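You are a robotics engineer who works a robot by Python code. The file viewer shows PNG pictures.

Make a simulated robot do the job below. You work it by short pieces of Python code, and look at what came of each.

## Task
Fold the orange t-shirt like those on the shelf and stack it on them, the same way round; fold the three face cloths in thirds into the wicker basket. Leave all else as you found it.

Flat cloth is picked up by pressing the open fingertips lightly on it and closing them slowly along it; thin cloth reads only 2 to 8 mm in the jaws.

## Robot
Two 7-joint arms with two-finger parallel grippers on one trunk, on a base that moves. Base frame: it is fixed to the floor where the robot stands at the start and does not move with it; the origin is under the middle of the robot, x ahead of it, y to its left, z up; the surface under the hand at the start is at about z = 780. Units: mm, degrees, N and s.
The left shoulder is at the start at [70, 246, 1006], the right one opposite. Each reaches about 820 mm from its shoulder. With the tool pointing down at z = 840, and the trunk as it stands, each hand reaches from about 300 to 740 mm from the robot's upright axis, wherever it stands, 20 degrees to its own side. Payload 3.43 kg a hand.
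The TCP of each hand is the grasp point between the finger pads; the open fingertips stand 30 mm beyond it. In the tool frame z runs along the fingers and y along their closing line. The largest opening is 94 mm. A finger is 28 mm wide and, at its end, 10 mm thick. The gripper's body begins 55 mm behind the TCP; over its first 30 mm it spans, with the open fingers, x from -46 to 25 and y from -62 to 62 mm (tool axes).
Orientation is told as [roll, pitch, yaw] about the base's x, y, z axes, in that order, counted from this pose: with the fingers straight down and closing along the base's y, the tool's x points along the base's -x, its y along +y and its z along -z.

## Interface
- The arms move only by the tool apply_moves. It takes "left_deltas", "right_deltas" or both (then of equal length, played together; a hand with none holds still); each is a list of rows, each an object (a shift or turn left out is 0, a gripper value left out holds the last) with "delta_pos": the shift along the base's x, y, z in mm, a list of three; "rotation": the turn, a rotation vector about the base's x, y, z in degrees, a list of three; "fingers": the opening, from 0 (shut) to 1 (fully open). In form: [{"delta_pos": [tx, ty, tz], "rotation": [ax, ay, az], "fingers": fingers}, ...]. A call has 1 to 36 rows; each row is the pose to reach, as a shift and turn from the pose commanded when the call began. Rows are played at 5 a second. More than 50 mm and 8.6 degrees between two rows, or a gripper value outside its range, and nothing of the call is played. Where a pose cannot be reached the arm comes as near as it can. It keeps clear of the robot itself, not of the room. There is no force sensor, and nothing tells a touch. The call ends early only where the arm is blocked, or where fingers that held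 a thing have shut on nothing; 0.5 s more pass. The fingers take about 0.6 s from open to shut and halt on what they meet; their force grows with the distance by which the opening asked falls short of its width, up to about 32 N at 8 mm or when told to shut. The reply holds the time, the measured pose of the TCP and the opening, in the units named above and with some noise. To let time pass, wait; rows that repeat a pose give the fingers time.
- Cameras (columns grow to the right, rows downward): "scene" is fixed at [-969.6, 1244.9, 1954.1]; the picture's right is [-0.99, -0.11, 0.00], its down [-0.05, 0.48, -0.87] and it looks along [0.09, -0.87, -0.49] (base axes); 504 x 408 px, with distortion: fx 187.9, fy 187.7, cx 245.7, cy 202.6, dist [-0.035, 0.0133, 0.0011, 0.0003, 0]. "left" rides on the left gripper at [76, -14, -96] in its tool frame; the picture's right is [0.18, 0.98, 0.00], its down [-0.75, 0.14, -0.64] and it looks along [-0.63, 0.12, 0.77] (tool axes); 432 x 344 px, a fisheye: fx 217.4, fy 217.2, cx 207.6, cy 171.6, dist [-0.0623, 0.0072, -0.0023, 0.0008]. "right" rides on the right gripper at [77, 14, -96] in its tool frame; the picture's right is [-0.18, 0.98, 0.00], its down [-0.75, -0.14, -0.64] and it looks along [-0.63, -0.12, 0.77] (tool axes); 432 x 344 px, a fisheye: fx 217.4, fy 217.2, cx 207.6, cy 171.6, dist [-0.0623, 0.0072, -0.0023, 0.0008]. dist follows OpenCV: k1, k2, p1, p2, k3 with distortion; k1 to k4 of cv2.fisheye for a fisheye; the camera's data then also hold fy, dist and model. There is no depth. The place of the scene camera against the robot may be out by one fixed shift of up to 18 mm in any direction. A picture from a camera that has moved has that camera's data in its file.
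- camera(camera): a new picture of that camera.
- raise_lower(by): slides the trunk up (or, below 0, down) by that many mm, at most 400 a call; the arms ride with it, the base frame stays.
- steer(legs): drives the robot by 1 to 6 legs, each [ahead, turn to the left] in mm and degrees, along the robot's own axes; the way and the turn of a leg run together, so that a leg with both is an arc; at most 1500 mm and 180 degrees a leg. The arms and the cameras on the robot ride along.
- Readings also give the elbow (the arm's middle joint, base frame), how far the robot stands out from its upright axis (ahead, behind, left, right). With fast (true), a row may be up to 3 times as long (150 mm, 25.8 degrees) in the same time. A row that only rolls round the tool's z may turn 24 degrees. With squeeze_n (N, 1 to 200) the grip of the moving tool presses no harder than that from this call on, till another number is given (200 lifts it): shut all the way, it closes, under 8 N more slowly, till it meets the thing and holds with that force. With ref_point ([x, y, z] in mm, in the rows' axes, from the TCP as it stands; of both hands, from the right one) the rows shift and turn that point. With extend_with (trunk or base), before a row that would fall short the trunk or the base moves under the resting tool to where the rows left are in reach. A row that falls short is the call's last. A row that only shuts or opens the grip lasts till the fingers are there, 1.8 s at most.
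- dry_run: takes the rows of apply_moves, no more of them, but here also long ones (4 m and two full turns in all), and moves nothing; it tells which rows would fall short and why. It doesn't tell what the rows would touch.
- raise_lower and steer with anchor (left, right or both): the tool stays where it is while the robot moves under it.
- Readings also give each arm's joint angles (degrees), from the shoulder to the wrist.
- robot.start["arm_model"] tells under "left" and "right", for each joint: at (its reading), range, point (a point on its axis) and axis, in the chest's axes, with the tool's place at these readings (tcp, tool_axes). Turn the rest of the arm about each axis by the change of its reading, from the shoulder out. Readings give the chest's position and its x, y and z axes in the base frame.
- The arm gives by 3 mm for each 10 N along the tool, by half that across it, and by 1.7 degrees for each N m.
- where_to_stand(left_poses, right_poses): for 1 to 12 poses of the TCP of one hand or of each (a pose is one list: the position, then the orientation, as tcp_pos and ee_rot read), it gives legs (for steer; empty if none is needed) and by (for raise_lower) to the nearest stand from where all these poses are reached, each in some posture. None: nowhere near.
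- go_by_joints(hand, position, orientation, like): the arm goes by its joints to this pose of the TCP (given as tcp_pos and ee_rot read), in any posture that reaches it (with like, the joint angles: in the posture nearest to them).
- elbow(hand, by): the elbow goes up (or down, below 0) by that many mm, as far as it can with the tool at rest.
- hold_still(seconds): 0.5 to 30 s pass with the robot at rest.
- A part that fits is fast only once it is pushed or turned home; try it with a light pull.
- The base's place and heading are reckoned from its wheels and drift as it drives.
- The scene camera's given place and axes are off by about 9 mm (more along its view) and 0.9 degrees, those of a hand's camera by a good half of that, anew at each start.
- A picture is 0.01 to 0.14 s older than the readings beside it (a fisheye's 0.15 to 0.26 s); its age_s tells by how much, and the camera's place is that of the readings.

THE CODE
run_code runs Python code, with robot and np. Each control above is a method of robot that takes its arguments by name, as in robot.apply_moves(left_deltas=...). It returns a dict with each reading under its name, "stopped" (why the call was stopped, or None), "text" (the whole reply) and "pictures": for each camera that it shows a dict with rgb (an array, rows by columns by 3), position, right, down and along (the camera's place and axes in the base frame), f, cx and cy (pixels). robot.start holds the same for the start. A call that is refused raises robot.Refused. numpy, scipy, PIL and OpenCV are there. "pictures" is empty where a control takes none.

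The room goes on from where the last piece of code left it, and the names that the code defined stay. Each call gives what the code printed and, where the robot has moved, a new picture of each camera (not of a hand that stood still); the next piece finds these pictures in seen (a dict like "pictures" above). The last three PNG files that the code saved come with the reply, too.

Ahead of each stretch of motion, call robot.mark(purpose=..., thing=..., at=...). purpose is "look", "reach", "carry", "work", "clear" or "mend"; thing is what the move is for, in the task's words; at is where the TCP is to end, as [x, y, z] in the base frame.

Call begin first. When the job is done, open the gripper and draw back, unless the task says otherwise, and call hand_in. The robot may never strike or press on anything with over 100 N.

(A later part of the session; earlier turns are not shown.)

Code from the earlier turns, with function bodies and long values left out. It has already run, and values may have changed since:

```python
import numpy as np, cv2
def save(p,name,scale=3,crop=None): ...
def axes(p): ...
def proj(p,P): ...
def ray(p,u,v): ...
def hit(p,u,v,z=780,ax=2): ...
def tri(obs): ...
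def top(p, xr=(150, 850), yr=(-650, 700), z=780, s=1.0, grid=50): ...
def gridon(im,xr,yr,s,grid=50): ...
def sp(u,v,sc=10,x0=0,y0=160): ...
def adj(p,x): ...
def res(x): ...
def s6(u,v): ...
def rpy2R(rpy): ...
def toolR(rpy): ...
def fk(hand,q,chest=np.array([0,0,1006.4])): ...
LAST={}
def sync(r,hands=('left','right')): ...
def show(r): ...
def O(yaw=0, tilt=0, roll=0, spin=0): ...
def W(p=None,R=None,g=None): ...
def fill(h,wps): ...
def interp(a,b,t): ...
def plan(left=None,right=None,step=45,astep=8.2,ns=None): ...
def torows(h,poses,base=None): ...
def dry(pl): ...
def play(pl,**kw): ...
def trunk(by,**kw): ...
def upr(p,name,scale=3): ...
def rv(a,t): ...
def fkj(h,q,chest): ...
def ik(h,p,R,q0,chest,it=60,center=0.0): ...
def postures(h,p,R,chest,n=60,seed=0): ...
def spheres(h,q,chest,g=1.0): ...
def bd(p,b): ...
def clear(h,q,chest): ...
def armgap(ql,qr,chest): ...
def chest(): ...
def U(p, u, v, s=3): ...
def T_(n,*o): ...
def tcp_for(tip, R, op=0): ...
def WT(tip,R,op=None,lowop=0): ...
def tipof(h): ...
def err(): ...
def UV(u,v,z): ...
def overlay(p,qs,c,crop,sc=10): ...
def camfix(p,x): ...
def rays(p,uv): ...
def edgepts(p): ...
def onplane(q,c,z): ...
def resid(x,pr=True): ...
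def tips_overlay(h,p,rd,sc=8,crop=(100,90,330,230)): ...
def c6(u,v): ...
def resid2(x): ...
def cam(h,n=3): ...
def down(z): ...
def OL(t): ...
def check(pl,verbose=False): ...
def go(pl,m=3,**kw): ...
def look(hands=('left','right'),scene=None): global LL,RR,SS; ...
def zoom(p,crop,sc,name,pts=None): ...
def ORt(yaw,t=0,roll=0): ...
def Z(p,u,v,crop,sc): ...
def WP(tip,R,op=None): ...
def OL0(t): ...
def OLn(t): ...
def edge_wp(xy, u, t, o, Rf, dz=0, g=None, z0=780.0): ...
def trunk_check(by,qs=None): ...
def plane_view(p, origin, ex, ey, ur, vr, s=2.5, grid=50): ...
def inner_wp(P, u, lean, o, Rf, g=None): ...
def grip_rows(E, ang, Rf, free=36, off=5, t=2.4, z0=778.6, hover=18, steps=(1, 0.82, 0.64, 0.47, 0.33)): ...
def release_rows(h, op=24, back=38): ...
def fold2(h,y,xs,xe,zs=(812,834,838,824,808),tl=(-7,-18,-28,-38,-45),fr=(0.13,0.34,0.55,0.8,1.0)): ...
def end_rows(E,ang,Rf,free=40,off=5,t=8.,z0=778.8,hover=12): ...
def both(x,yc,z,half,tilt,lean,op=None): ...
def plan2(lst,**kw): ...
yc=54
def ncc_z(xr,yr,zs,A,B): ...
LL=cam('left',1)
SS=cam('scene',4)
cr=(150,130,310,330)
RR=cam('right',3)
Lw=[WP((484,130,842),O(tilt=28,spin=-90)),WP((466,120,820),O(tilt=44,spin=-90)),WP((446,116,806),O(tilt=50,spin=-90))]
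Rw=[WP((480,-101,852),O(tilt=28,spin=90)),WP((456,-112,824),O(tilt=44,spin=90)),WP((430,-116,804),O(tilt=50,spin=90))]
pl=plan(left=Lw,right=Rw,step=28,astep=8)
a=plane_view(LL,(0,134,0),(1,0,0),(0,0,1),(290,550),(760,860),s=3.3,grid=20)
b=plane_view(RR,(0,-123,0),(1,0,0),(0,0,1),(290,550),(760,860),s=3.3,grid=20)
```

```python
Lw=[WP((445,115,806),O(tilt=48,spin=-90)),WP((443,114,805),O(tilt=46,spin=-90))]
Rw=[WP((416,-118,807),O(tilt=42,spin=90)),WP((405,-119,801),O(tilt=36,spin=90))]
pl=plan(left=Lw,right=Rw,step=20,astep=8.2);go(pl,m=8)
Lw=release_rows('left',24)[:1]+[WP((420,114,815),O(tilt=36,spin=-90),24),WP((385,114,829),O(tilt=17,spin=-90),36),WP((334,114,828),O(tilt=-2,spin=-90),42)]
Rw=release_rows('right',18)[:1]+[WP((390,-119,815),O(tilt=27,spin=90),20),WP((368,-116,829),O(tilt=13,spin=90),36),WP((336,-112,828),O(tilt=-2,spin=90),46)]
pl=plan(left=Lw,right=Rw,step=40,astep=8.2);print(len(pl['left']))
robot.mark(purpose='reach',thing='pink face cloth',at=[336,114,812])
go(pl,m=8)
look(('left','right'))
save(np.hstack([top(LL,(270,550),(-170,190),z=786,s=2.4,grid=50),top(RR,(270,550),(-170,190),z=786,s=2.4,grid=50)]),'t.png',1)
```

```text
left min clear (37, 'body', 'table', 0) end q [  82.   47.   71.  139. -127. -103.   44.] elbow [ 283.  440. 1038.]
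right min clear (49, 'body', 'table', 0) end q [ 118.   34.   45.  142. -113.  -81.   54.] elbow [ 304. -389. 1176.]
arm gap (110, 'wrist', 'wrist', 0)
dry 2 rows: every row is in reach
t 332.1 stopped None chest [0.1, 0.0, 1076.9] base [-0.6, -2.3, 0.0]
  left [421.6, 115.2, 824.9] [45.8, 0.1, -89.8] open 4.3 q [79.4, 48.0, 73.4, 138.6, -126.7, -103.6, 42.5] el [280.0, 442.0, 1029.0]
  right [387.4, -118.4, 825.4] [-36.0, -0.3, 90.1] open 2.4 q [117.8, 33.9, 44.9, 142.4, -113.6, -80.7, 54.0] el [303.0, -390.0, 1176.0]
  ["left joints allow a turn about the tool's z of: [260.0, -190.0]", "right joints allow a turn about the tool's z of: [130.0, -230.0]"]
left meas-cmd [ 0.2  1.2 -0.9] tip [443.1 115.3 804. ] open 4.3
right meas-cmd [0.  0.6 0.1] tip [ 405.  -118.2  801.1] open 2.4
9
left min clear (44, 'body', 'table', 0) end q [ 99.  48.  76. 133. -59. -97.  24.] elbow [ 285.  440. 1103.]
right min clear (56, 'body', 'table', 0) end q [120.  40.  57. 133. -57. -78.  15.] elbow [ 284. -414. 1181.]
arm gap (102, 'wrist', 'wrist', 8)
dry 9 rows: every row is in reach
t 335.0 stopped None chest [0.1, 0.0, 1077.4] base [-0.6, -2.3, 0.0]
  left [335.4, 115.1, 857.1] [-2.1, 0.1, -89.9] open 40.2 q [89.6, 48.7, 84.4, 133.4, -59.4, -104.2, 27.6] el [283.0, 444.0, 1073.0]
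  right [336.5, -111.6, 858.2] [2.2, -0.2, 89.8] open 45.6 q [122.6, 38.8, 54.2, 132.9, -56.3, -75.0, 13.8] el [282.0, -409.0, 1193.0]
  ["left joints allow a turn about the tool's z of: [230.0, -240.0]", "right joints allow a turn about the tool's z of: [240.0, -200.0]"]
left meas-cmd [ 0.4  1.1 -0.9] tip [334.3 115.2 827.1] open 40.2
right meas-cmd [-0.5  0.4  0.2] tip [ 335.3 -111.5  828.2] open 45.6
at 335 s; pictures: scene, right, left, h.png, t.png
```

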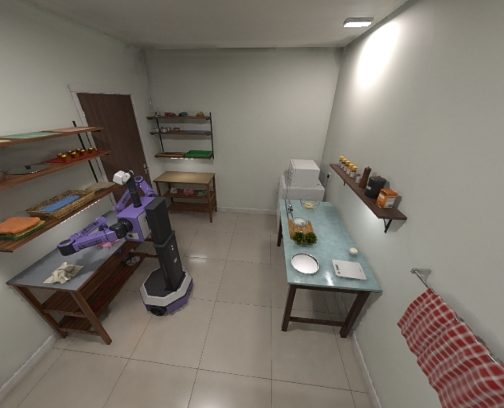

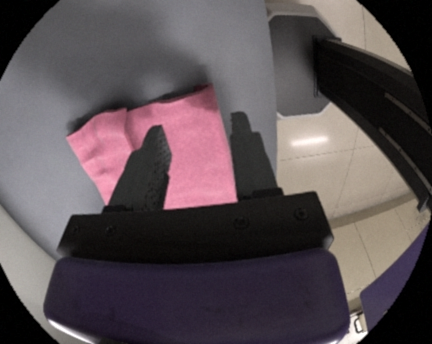

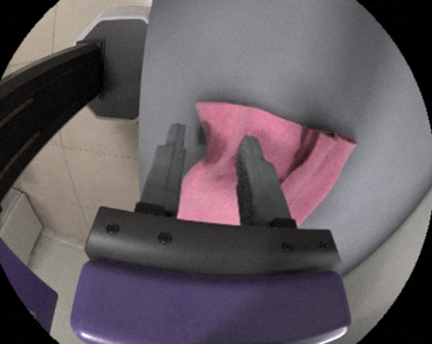

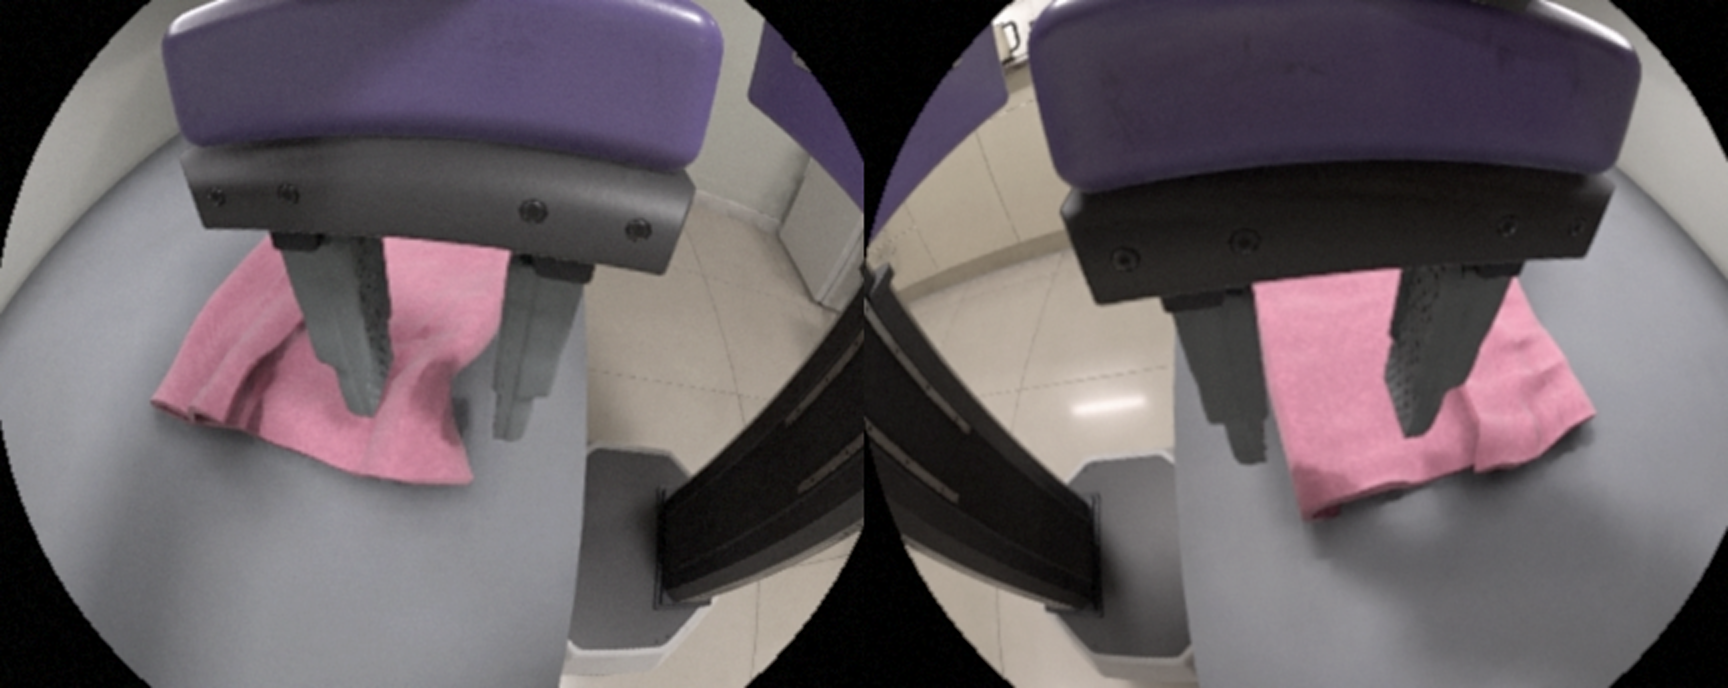

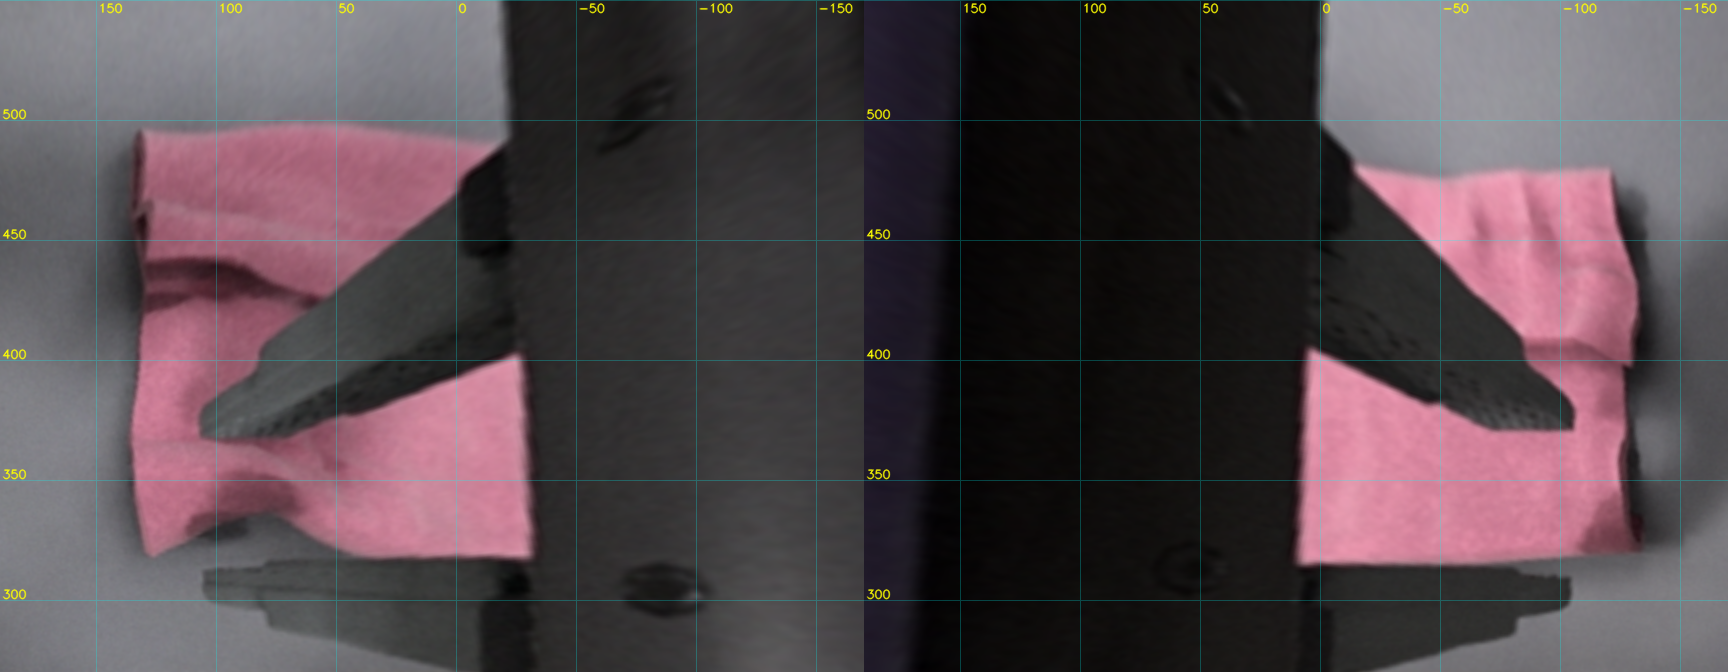

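```python
Lw=grip_rows((321,118),180,O(spin=-90),free=35,off=8,t=2.6,z0=779.2,hover=22)
Rw=grip_rows((319,-111),180,O(spin=90),free=32,off=8,t=2.6,z0=779.0,hover=24,steps=(1,.84,.68,.53,.4))
pl=plan(left=Lw,right=Rw);print(len(pl['left']))
go(pl,m=8)
LL=cam('left',4);RR=cam('right',4)
zoom(LL,(130,130,310,290),5,'a.png');zoom(RR,(150,130,330,290),5,'b.png')
```

```text
7
left min clear (79, 'body', 'table', 5) end q [ 90.  48.  75. 132. -74. -94.  24.] elbow [ 286.  441. 1071.]
right min clear (79, 'body', 'table', 4) end q [115.  37.  52. 132. -72. -71.  19.] elbow [ 300. -400. 1167.]
arm gap (105, 'wrist', 'wrist', 0)
dry 7 rows: every row is in reach
t 337.2 stopped None chest [-3.0, 0.1, 1077.3] base [-0.7, -2.3, 0.0]
  left [349.3, 119.2, 815.4] [2.2, 0.4, -90.0] open 5.4 q [83.3, 48.7, 82.2, 131.7, -72.8, -100.7, 25.3] el [281.0, 445.0, 1049.0]
  right [343.8, -109.8, 813.2] [-2.1, -0.1, 89.9] open 12.4 q [117.5, 35.3, 50.1, 131.9, -70.9, -68.5, 18.1] el [300.0, -395.0, 1176.0]
  ["left joints allow a turn about the tool's z of: [200.0, -150.0]", "right joints allow a turn about the tool's z of: [240.0, -200.0]"]
left meas-cmd [-3.4  1.2  4.3] tip [350.5 119.4 785.4] open 5.4
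right meas-cmd [-3.9  1.2  2.3] tip [ 344.9 -109.7  783.2] open 12.4
at 337 s; pictures: scene, right, left, a.png, b.png
```

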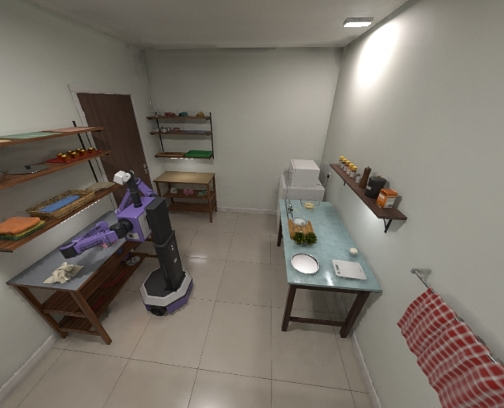

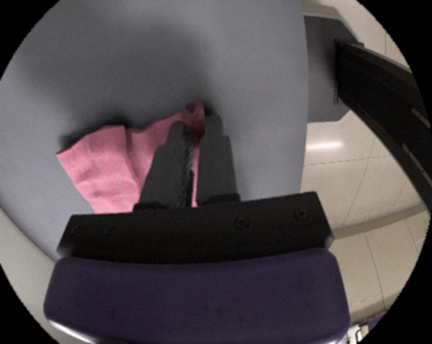

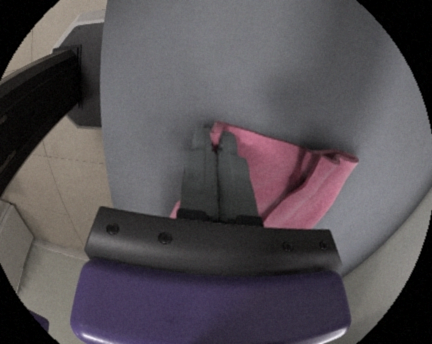

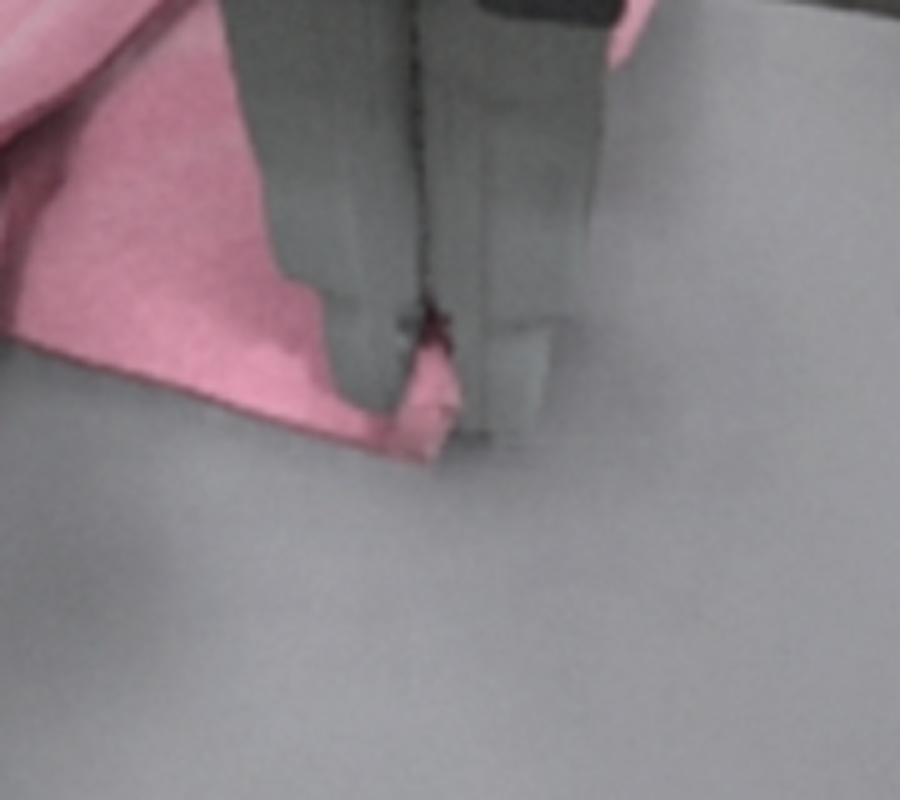

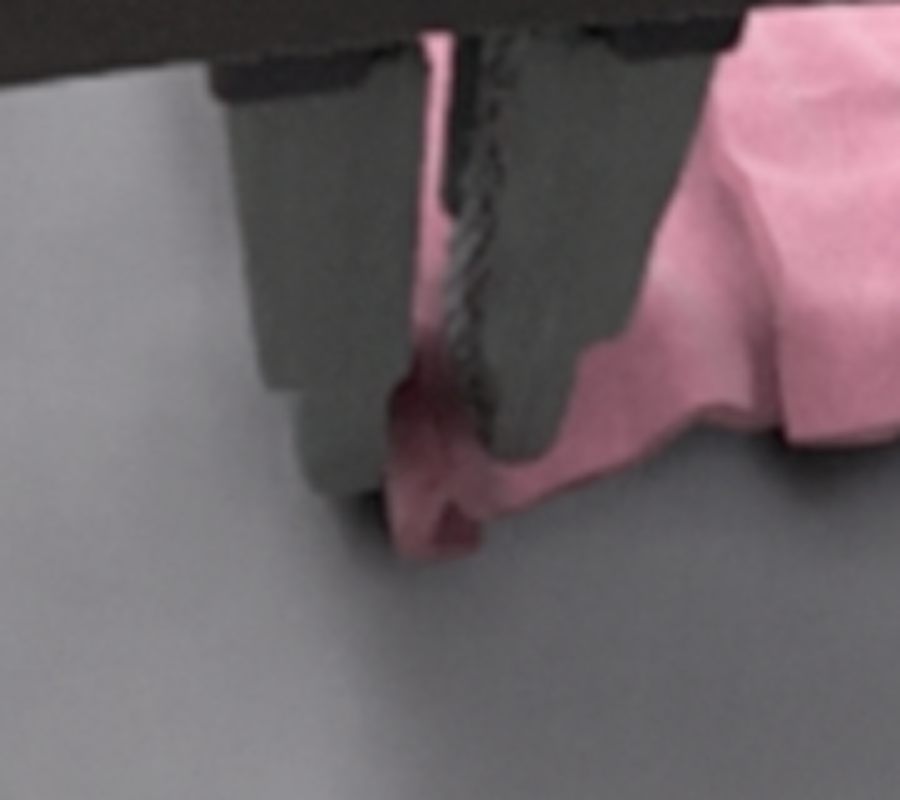

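```python
Lw=fold2('left',118,353,468,zs=(808,827,830,820,808),tl=(-7,-18,-29,-40,-48))
Rw=fold2('right',-112,348,428,zs=(803,815,818,813,807),tl=(-7,-18,-29,-40,-48))
pl=plan(left=Lw,right=Rw,step=28,astep=8.2);print(len(pl['left']))
robot.mark(purpose='work',thing='pink face cloth',at=[490,118,828])
go(pl,m=6)
look(('left','right'))
a=plane_view(LL,(0,133,0),(1,0,0),(0,0,1),(340,570),(760,860),s=3.6,grid=20);b=plane_view(RR,(0,-126,0),(1,0,0),(0,0,1),(340,570),(760,860),s=3.6,grid=20)
save(np.vstack([a,b]),'t.png',1)
```

```text
10
left min clear (20, 'wrist', 'shelf1', 5) end q [  92.   10.   57.   49.   13. -139.   -4.] elbow [ 357.  272. 1072.]
right min clear (38, 'body', 'table', 9) end q [ 100.   14.   50.   66.   10. -122.  -11.] elbow [ 353. -292. 1107.]
arm gap (106, 'wrist', 'wrist', 0)
dry 10 rows: every row is in reach
t 339.9 stopped None chest [-0.2, 0.1, 1077.2] base [-0.6, -2.3, 0.0]
  left [490.4, 118.4, 826.6] [-48.2, -0.3, -90.2] open 5.1 q [86.7, 13.0, 70.0, 50.5, 7.4, -145.3, 5.0] el [357.0, 284.0, 1051.0]
  right [449.8, -111.2, 827.1] [48.1, -0.3, 89.9] open 5.7 q [98.7, 15.0, 52.1, 67.5, 7.8, -122.7, -9.9] el [355.0, -299.0, 1103.0]
  ["left joints allow a turn about the tool's z of: [190.0, -200.0]", "right joints allow a turn about the tool's z of: [220.0, -210.0]"]
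left meas-cmd [ 0.1  0.4 -1.5] tip [468.  118.4 806.6] open 5.1
right meas-cmd [-0.5  0.8  0. ] tip [ 427.5 -111.1  807.1] open 5.7
at 340 s; pictures: scene, right, left, h.png, t.png
```

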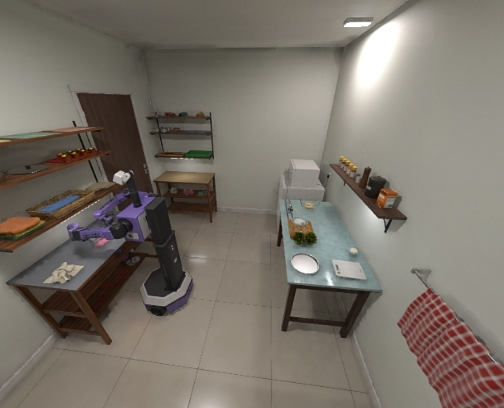

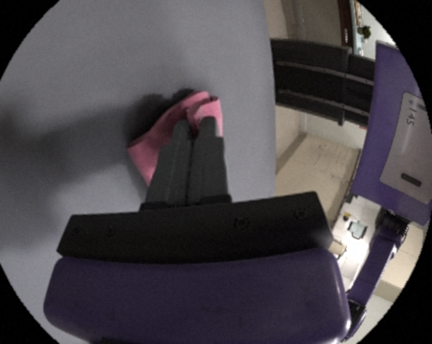

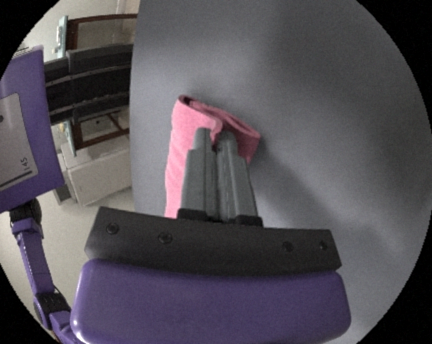

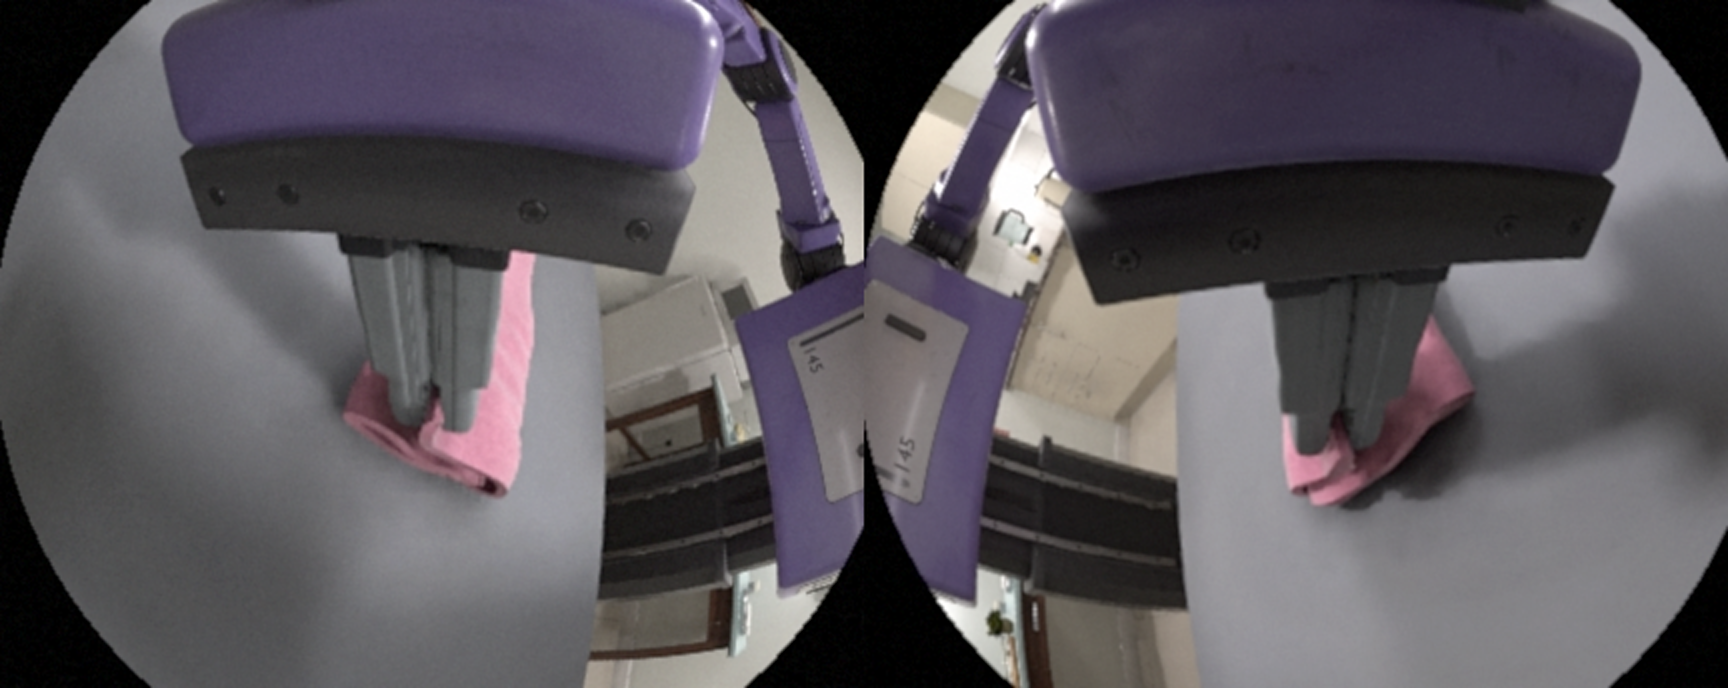

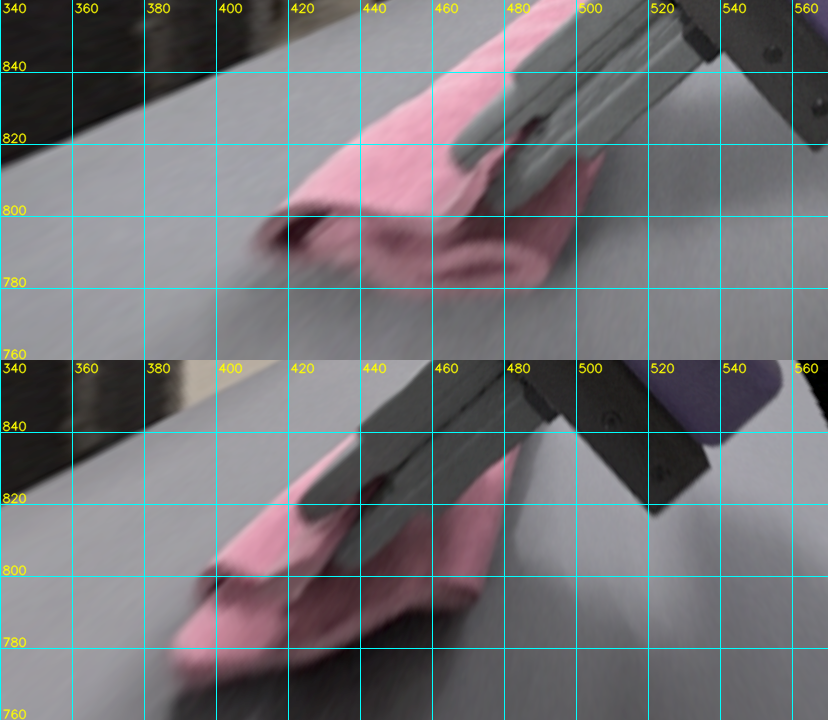

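```python
Lw=release_rows('left',26)[:1]+[WP((492,120,819),O(tilt=-41,roll=-3,spin=-90),28),WP((490,140,822),O(tilt=-16,roll=-22,spin=-60),38),WP((453,128,822),O(tilt=0,roll=-14,spin=0),44)]
Rw=release_rows('right',28)[:1]+[WP((468,-113,820),O(tilt=-43,roll=3,spin=90),30),WP((478,-134,824),O(tilt=-16,roll=22,spin=60),38),WP((435,-122,824),O(tilt=0,roll=14,spin=0),44)]
pl=plan(left=Lw,right=Rw,step=30,astep=8.2);print(len(pl['left']))
robot.mark(purpose='reach',thing='pink face cloth',at=[451,110,817])
go(pl,m=5)
look(('left','right'))
save(np.hstack([top(LL,(350,550),(-180,190),z=792,s=2.3,grid=50),top(RR,(350,550),(-180,190),z=792,s=2.3,grid=50)]),'t.png',1)
```

```text
16
left min clear (21, 'fore', 'shelf1', 5) end q [124.  41.  44. 114. -48. -57.  68.] elbow [ 274.  419. 1191.]
right min clear (13, 'fore', 'shelf1', 4) end q [138.  26.  28. 118. -32. -41.  53.] elbow [ 265. -362. 1259.]
arm gap (109, 'wrist', 'wrist', 0)
dry 16 rows: every row is in reach
t 343.8 stopped None chest [0.1, 0.1, 1077.5] base [-0.6, -2.3, 0.0]
  left [453.6, 136.4, 850.0] [-14.3, 0.0, -0.2] open 44.0 q [99.6, 51.7, 72.1, 114.0, -59.2, -77.7, 80.7] el [270.0, 456.0, 1102.0]
  right [435.4, -129.4, 852.9] [14.2, 0.0, -0.1] open 43.7 q [136.5, 29.6, 30.3, 118.1, -36.8, -43.5, 57.5] el [267.0, -376.0, 1248.0]
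  ["left joints allow a turn about the tool's z of: [260.0, -180.0]", "right joints allow a turn about the tool's z of: [180.0, -260.0]"]
left meas-cmd [ 0.6  1.1 -1.1] tip [453.6 129.  820.9] open 44.0
right meas-cmd [ 0.4 -0.1 -0.2] tip [ 435.4 -122.   823.8] open 43.7
at 344 s; pictures: scene, right, left, h.png, t.png
```

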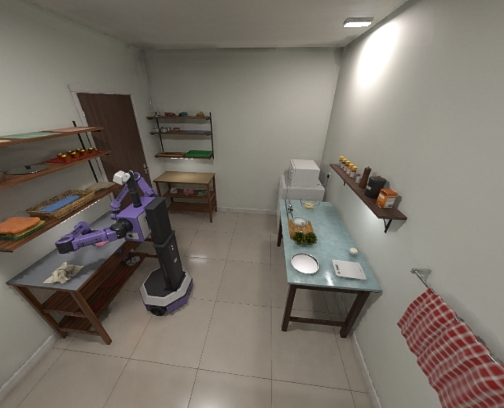

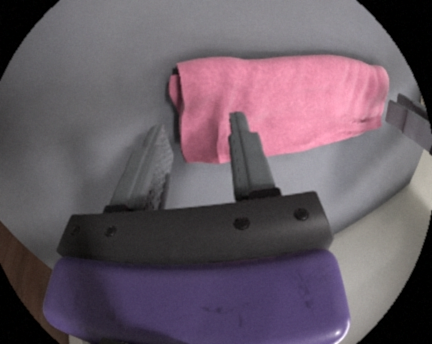

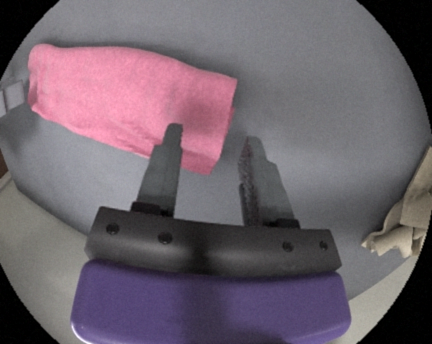

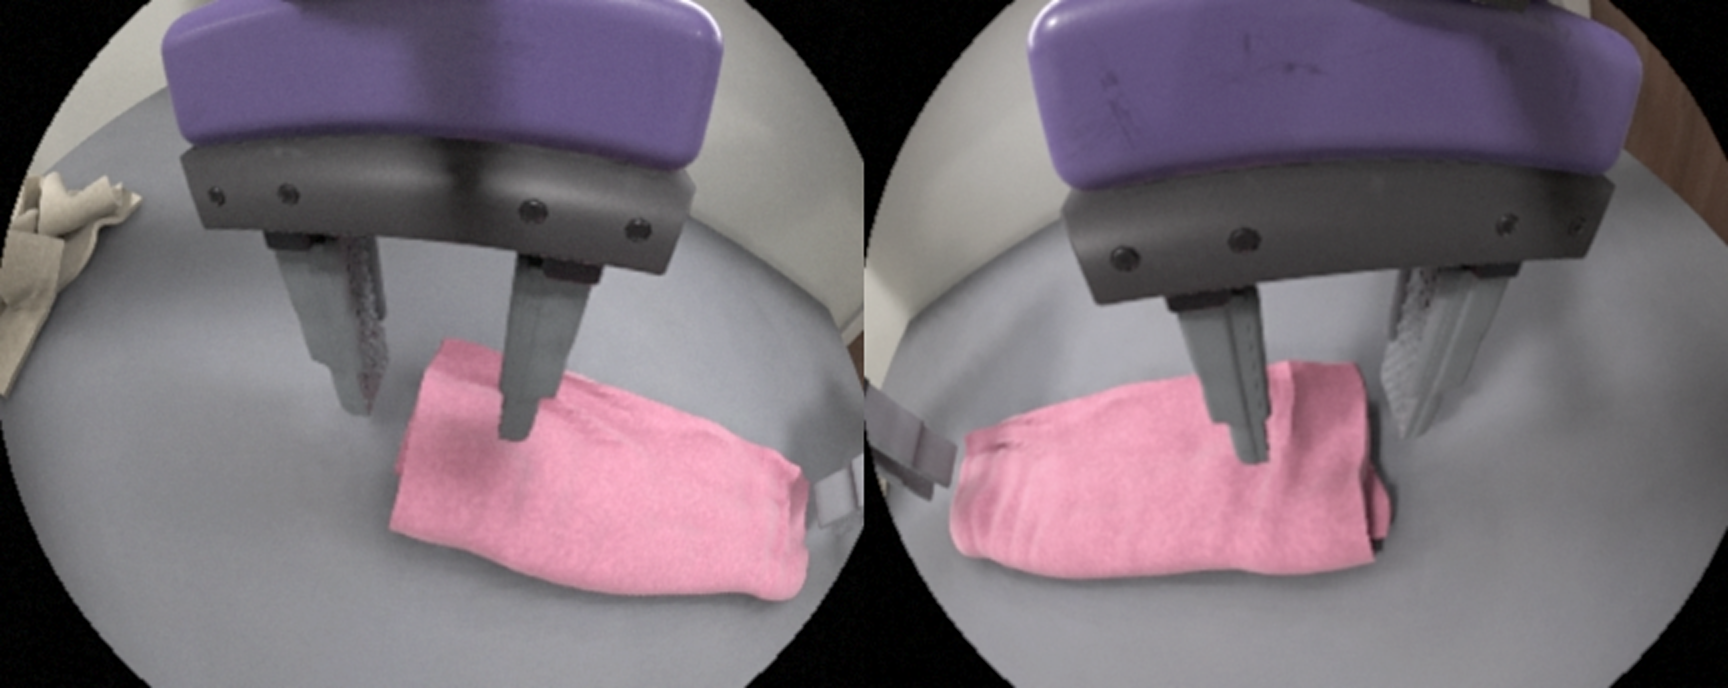

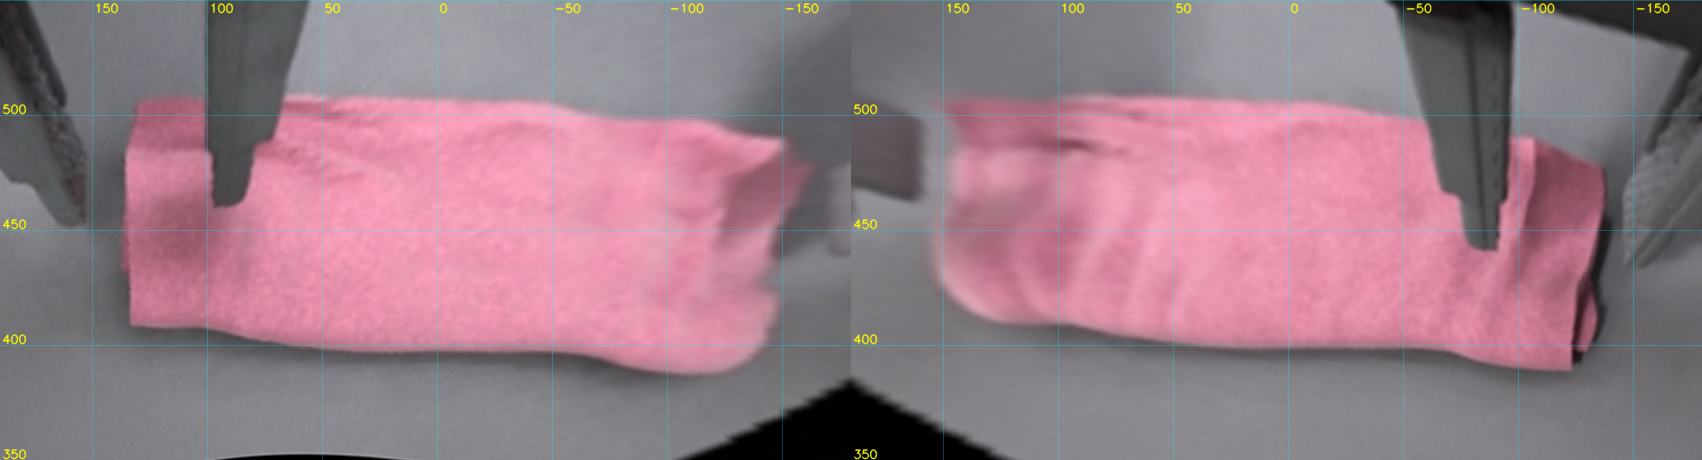

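```python
Lw=end_rows((455,137),86,O(yaw=-4),free=40,off=6,t=9.5,z0=779.3,hover=14);Rw=end_rows((434,-134),-94,O(yaw=-4),free=42,off=6,t=8.5,z0=778.8,hover=14)
pl=plan(left=Lw,right=Rw);print(len(pl['left']))
go(pl,m=5)
LL=cam('left',4);RR=cam('right',4)
zoom(LL,(130,130,330,310),5,'a.png');zoom(RR,(130,130,330,310),5,'b.png')
```

```text
7
left min clear (56, 'wrist', 'shelf1', 0) end q [ 95.  49.  70. 111. -62. -68.  71.] elbow [ 280.  447. 1087.]
right min clear (67, 'body', 'table', 6) end q [129.  28.  32. 117. -46. -35.  64.] elbow [ 291. -369. 1221.]
arm gap (130, 'body', 'body', 3)
dry 7 rows: every row is in reach
t 346.0 stopped None chest [-1.1, -0.2, 1077.1] base [-0.6, -2.3, 0.0]
  left [453.5, 116.3, 815.7] [-19.8, 0.1, -4.3] open 7.8 q [92.8, 50.0, 73.1, 111.1, -61.8, -69.9, 71.4] el [278.0, 450.0, 1079.0]
  right [436.2, -110.3, 817.3] [17.5, -0.5, -4.3] open 9.5 q [130.9, 26.1, 29.6, 117.1, -41.7, -32.8, 60.2] el [288.0, -360.0, 1232.0]
  ["left joints allow a turn about the tool's z of: [250.0, -200.0]", "right joints allow a turn about the tool's z of: [190.0, -260.0]"]
left meas-cmd [0.1 1.7 1.3] tip [452.7 106.2 787.5] open 7.8
right meas-cmd [ 0.4 -1.7  3.7] tip [ 437.1 -101.3  788.7] open 9.5
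at 346 s; pictures: scene, right, left, a.png, b.png
```

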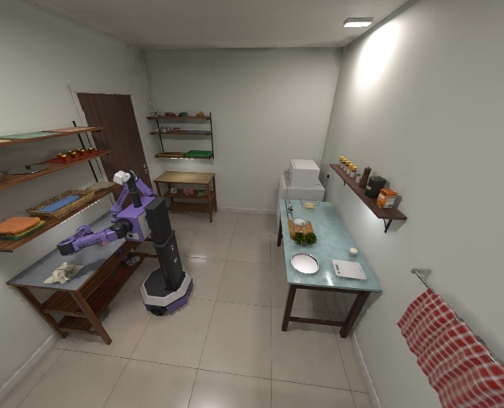

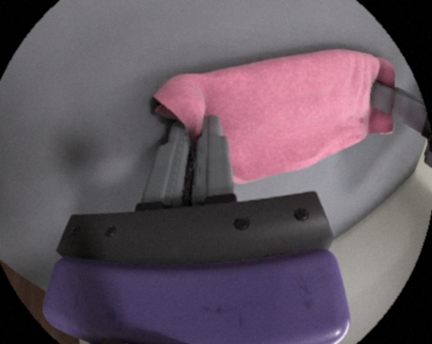

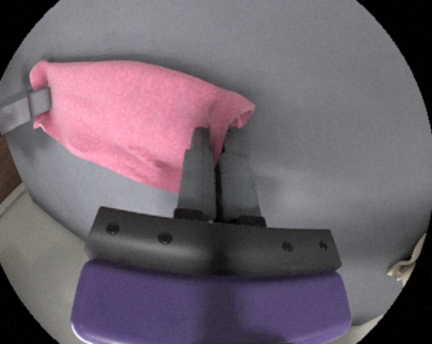

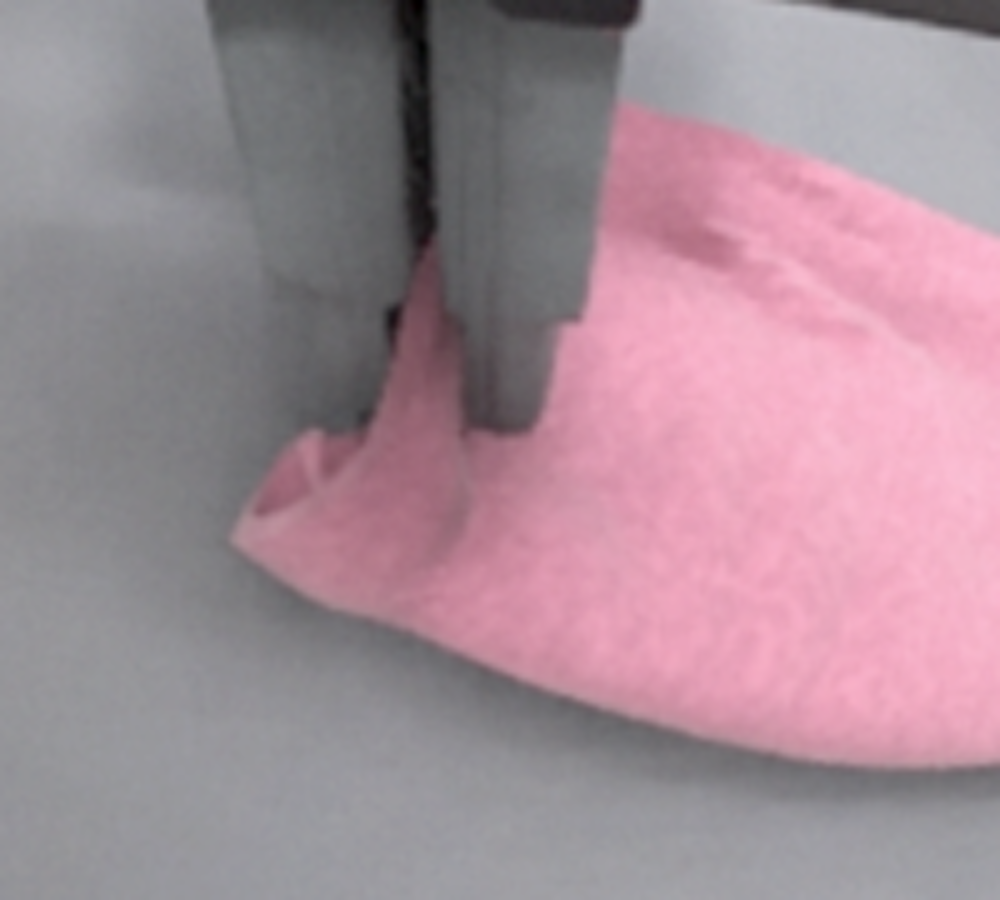

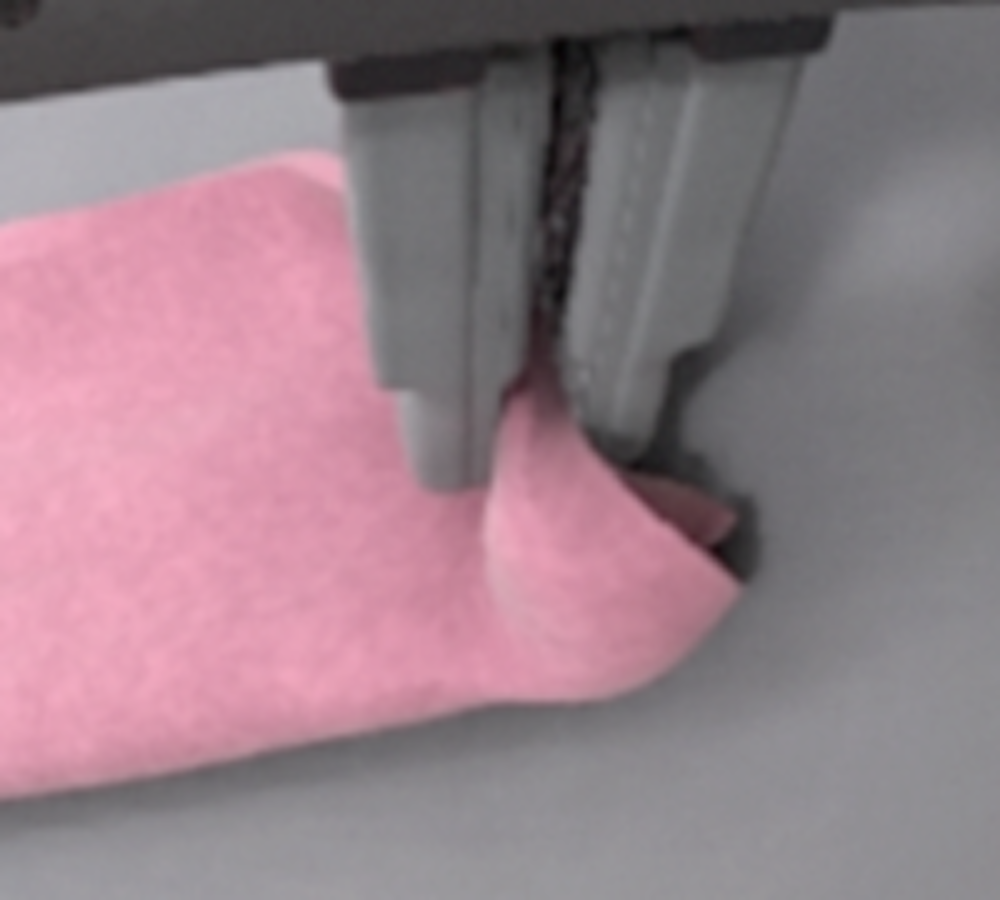

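```python
a=(WP((450,112,825),O(yaw=-3,roll=-22)),WP((438,-96,825),O(yaw=-3,roll=20)))
pl=plan2([a,both(438,28,900,104,3,28),both(435,50,980,104,8,34)],step=35)
robot.mark(purpose='carry',thing='pink face cloth',at=[618,164,1181])
go(pl,m=8)
assert LAST['left_opening']>4 and LAST['right_opening']>4
if trunk_check(178)>20: trunk(178)
look(('left','right'))
```

```text
left min clear (41, 'wrist', 'shelf1', 3) end q [112.  73.  81. 123. -39. -78.  67.] elbow [ 176.  514. 1115.]
right min clear (46, 'wrist', 'shelf1', 4) end q [140.  48.  51. 122. -33. -51.  62.] elbow [ 219. -446. 1227.]
arm gap (143, 'body', 'body', 0)
dry 8 rows: every row is in reach
t 348.5 stopped None chest [-0.1, 0.2, 1077.2] base [-0.6, -2.3, 0.0]
  left [432.0, 171.3, 1003.8] [-34.0, -7.7, -0.3] open 7.0 q [109.2, 72.8, 84.0, 122.8, -38.8, -79.1, 67.8] el [177.9, 514.0, 1112.0]
  right [431.6, -70.2, 1004.9] [34.2, -8.2, -0.3] open 8.6 q [146.3, 44.1, 44.1, 122.2, -26.6, -46.5, 55.6] el [211.0, -433.0, 1250.0]
  ["left joints allow a turn about the tool's z of: [250.0, -110.0]", "right joints allow a turn about the tool's z of: [180.0, -260.0]"]
left meas-cmd [ 0.5  0.5 -0.8] tip [435.2 154.5 979.2] open 7.0
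right meas-cmd [0.1 0.6 0.3] tip [435.2 -53.4 980.3] open 8.6
left (58, 'body', 'shelf1', 76)
right (60, 'body', 'shelf1', 64)
t 351.2 stopped None chest [0.4, 0.2, 1255.7] base [-0.6, -2.3, 0.0]
  left [432.0, 171.5, 1180.0] [-34.3, -7.7, -0.2] open 7.0 q [106.3, 73.2, 86.7, 123.1, -39.4, -79.3, 67.9] el [178.0, 515.0, 1285.0]
  right [431.7, -70.2, 1181.0] [34.3, -8.2, -0.3] open 8.6 q [145.8, 44.4, 44.4, 122.4, -27.5, -46.4, 56.0] el [212.0, -434.0, 1427.0]
at 351 s; pictures: scene, right, left, h.png
```

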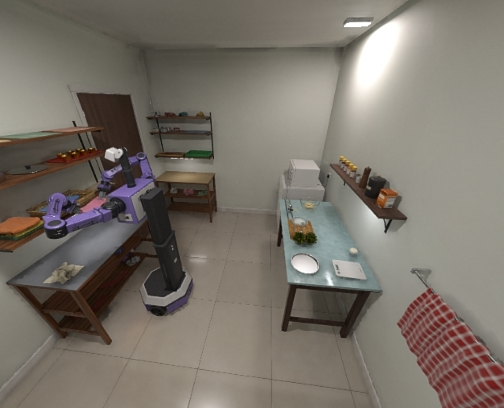

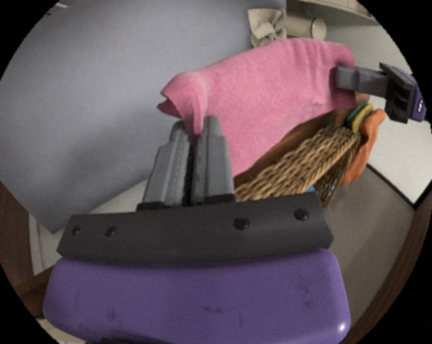

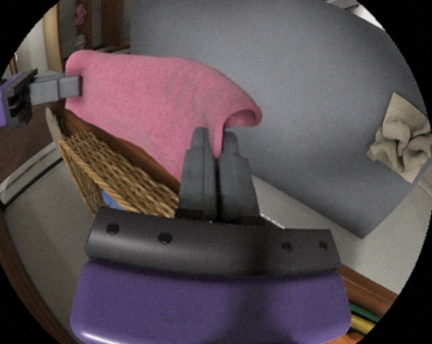

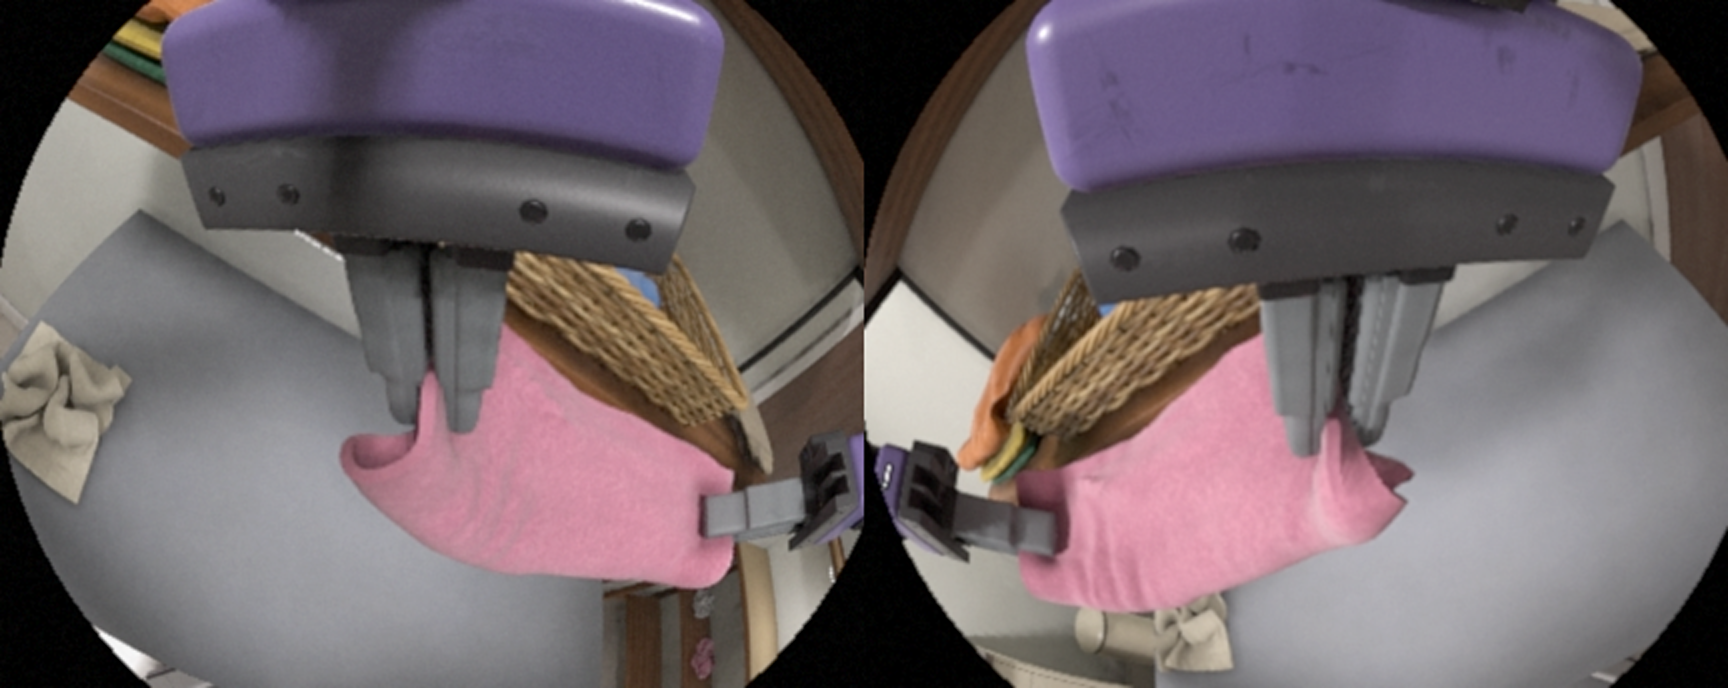

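```python
lst=[both(460,yc,1235,104,16,40),both(520,yc,1257,104,22,45),both(595,yc,1252,104,23,43),both(620,yc,1215,104,20,31),both(620,yc,1178,104,14,19)]
pl=plan2(lst,step=35);print(len(pl['left']))
go(pl,m=4)
look(('left','right'))
save(np.hstack([top(LL,(520,830),(-180,280),z=1155,s=1.9,grid=50),top(RR,(520,830),(-180,280),z=1155,s=1.9,grid=50)]),'t.png',1)
```

```text
12
left min clear (6, 'wrist', 'shelf2', 7) end q [116.  40.  73.  81. -40. -84.  59.] elbow [ 289.  412. 1351.]
right min clear (6, 'wrist', 'shelf2', 7) end q [125.  22.  58.  76. -30. -71.  58.] elbow [ 308. -331. 1401.]
arm gap (142, 'body', 'body', 11)
dry 12 rows: every row is in reach
t 354.6 stopped None chest [0.4, 0.1, 1255.5] base [-0.6, -2.3, 0.0]
  left [613.5, 167.5, 1206.6] [-18.8, -14.2, 0.0] open 7.0 q [110.5, 41.2, 80.8, 80.7, -43.5, -88.3, 62.1] el [294.0, 415.0, 1334.0]
  right [612.8, -60.4, 1206.8] [19.1, -13.9, 0.0] open 8.1 q [131.5, 17.2, 46.9, 75.8, -18.0, -65.8, 50.4] el [295.0, -311.0, 1428.0]
  ["left joints allow a turn about the tool's z of: [250.0, -170.0]", "right joints allow a turn about the tool's z of: [160.0, -250.0]"]
left meas-cmd [ 0.4 -0.3  1.1] tip [ 620.5  157.8 1179.1] open 7.0
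right meas-cmd [-0.3 -0.6  1.3] tip [ 619.6  -50.6 1179.3] open 8.1
at 355 s; pictures: scene, right, left, h.png, t.png
```

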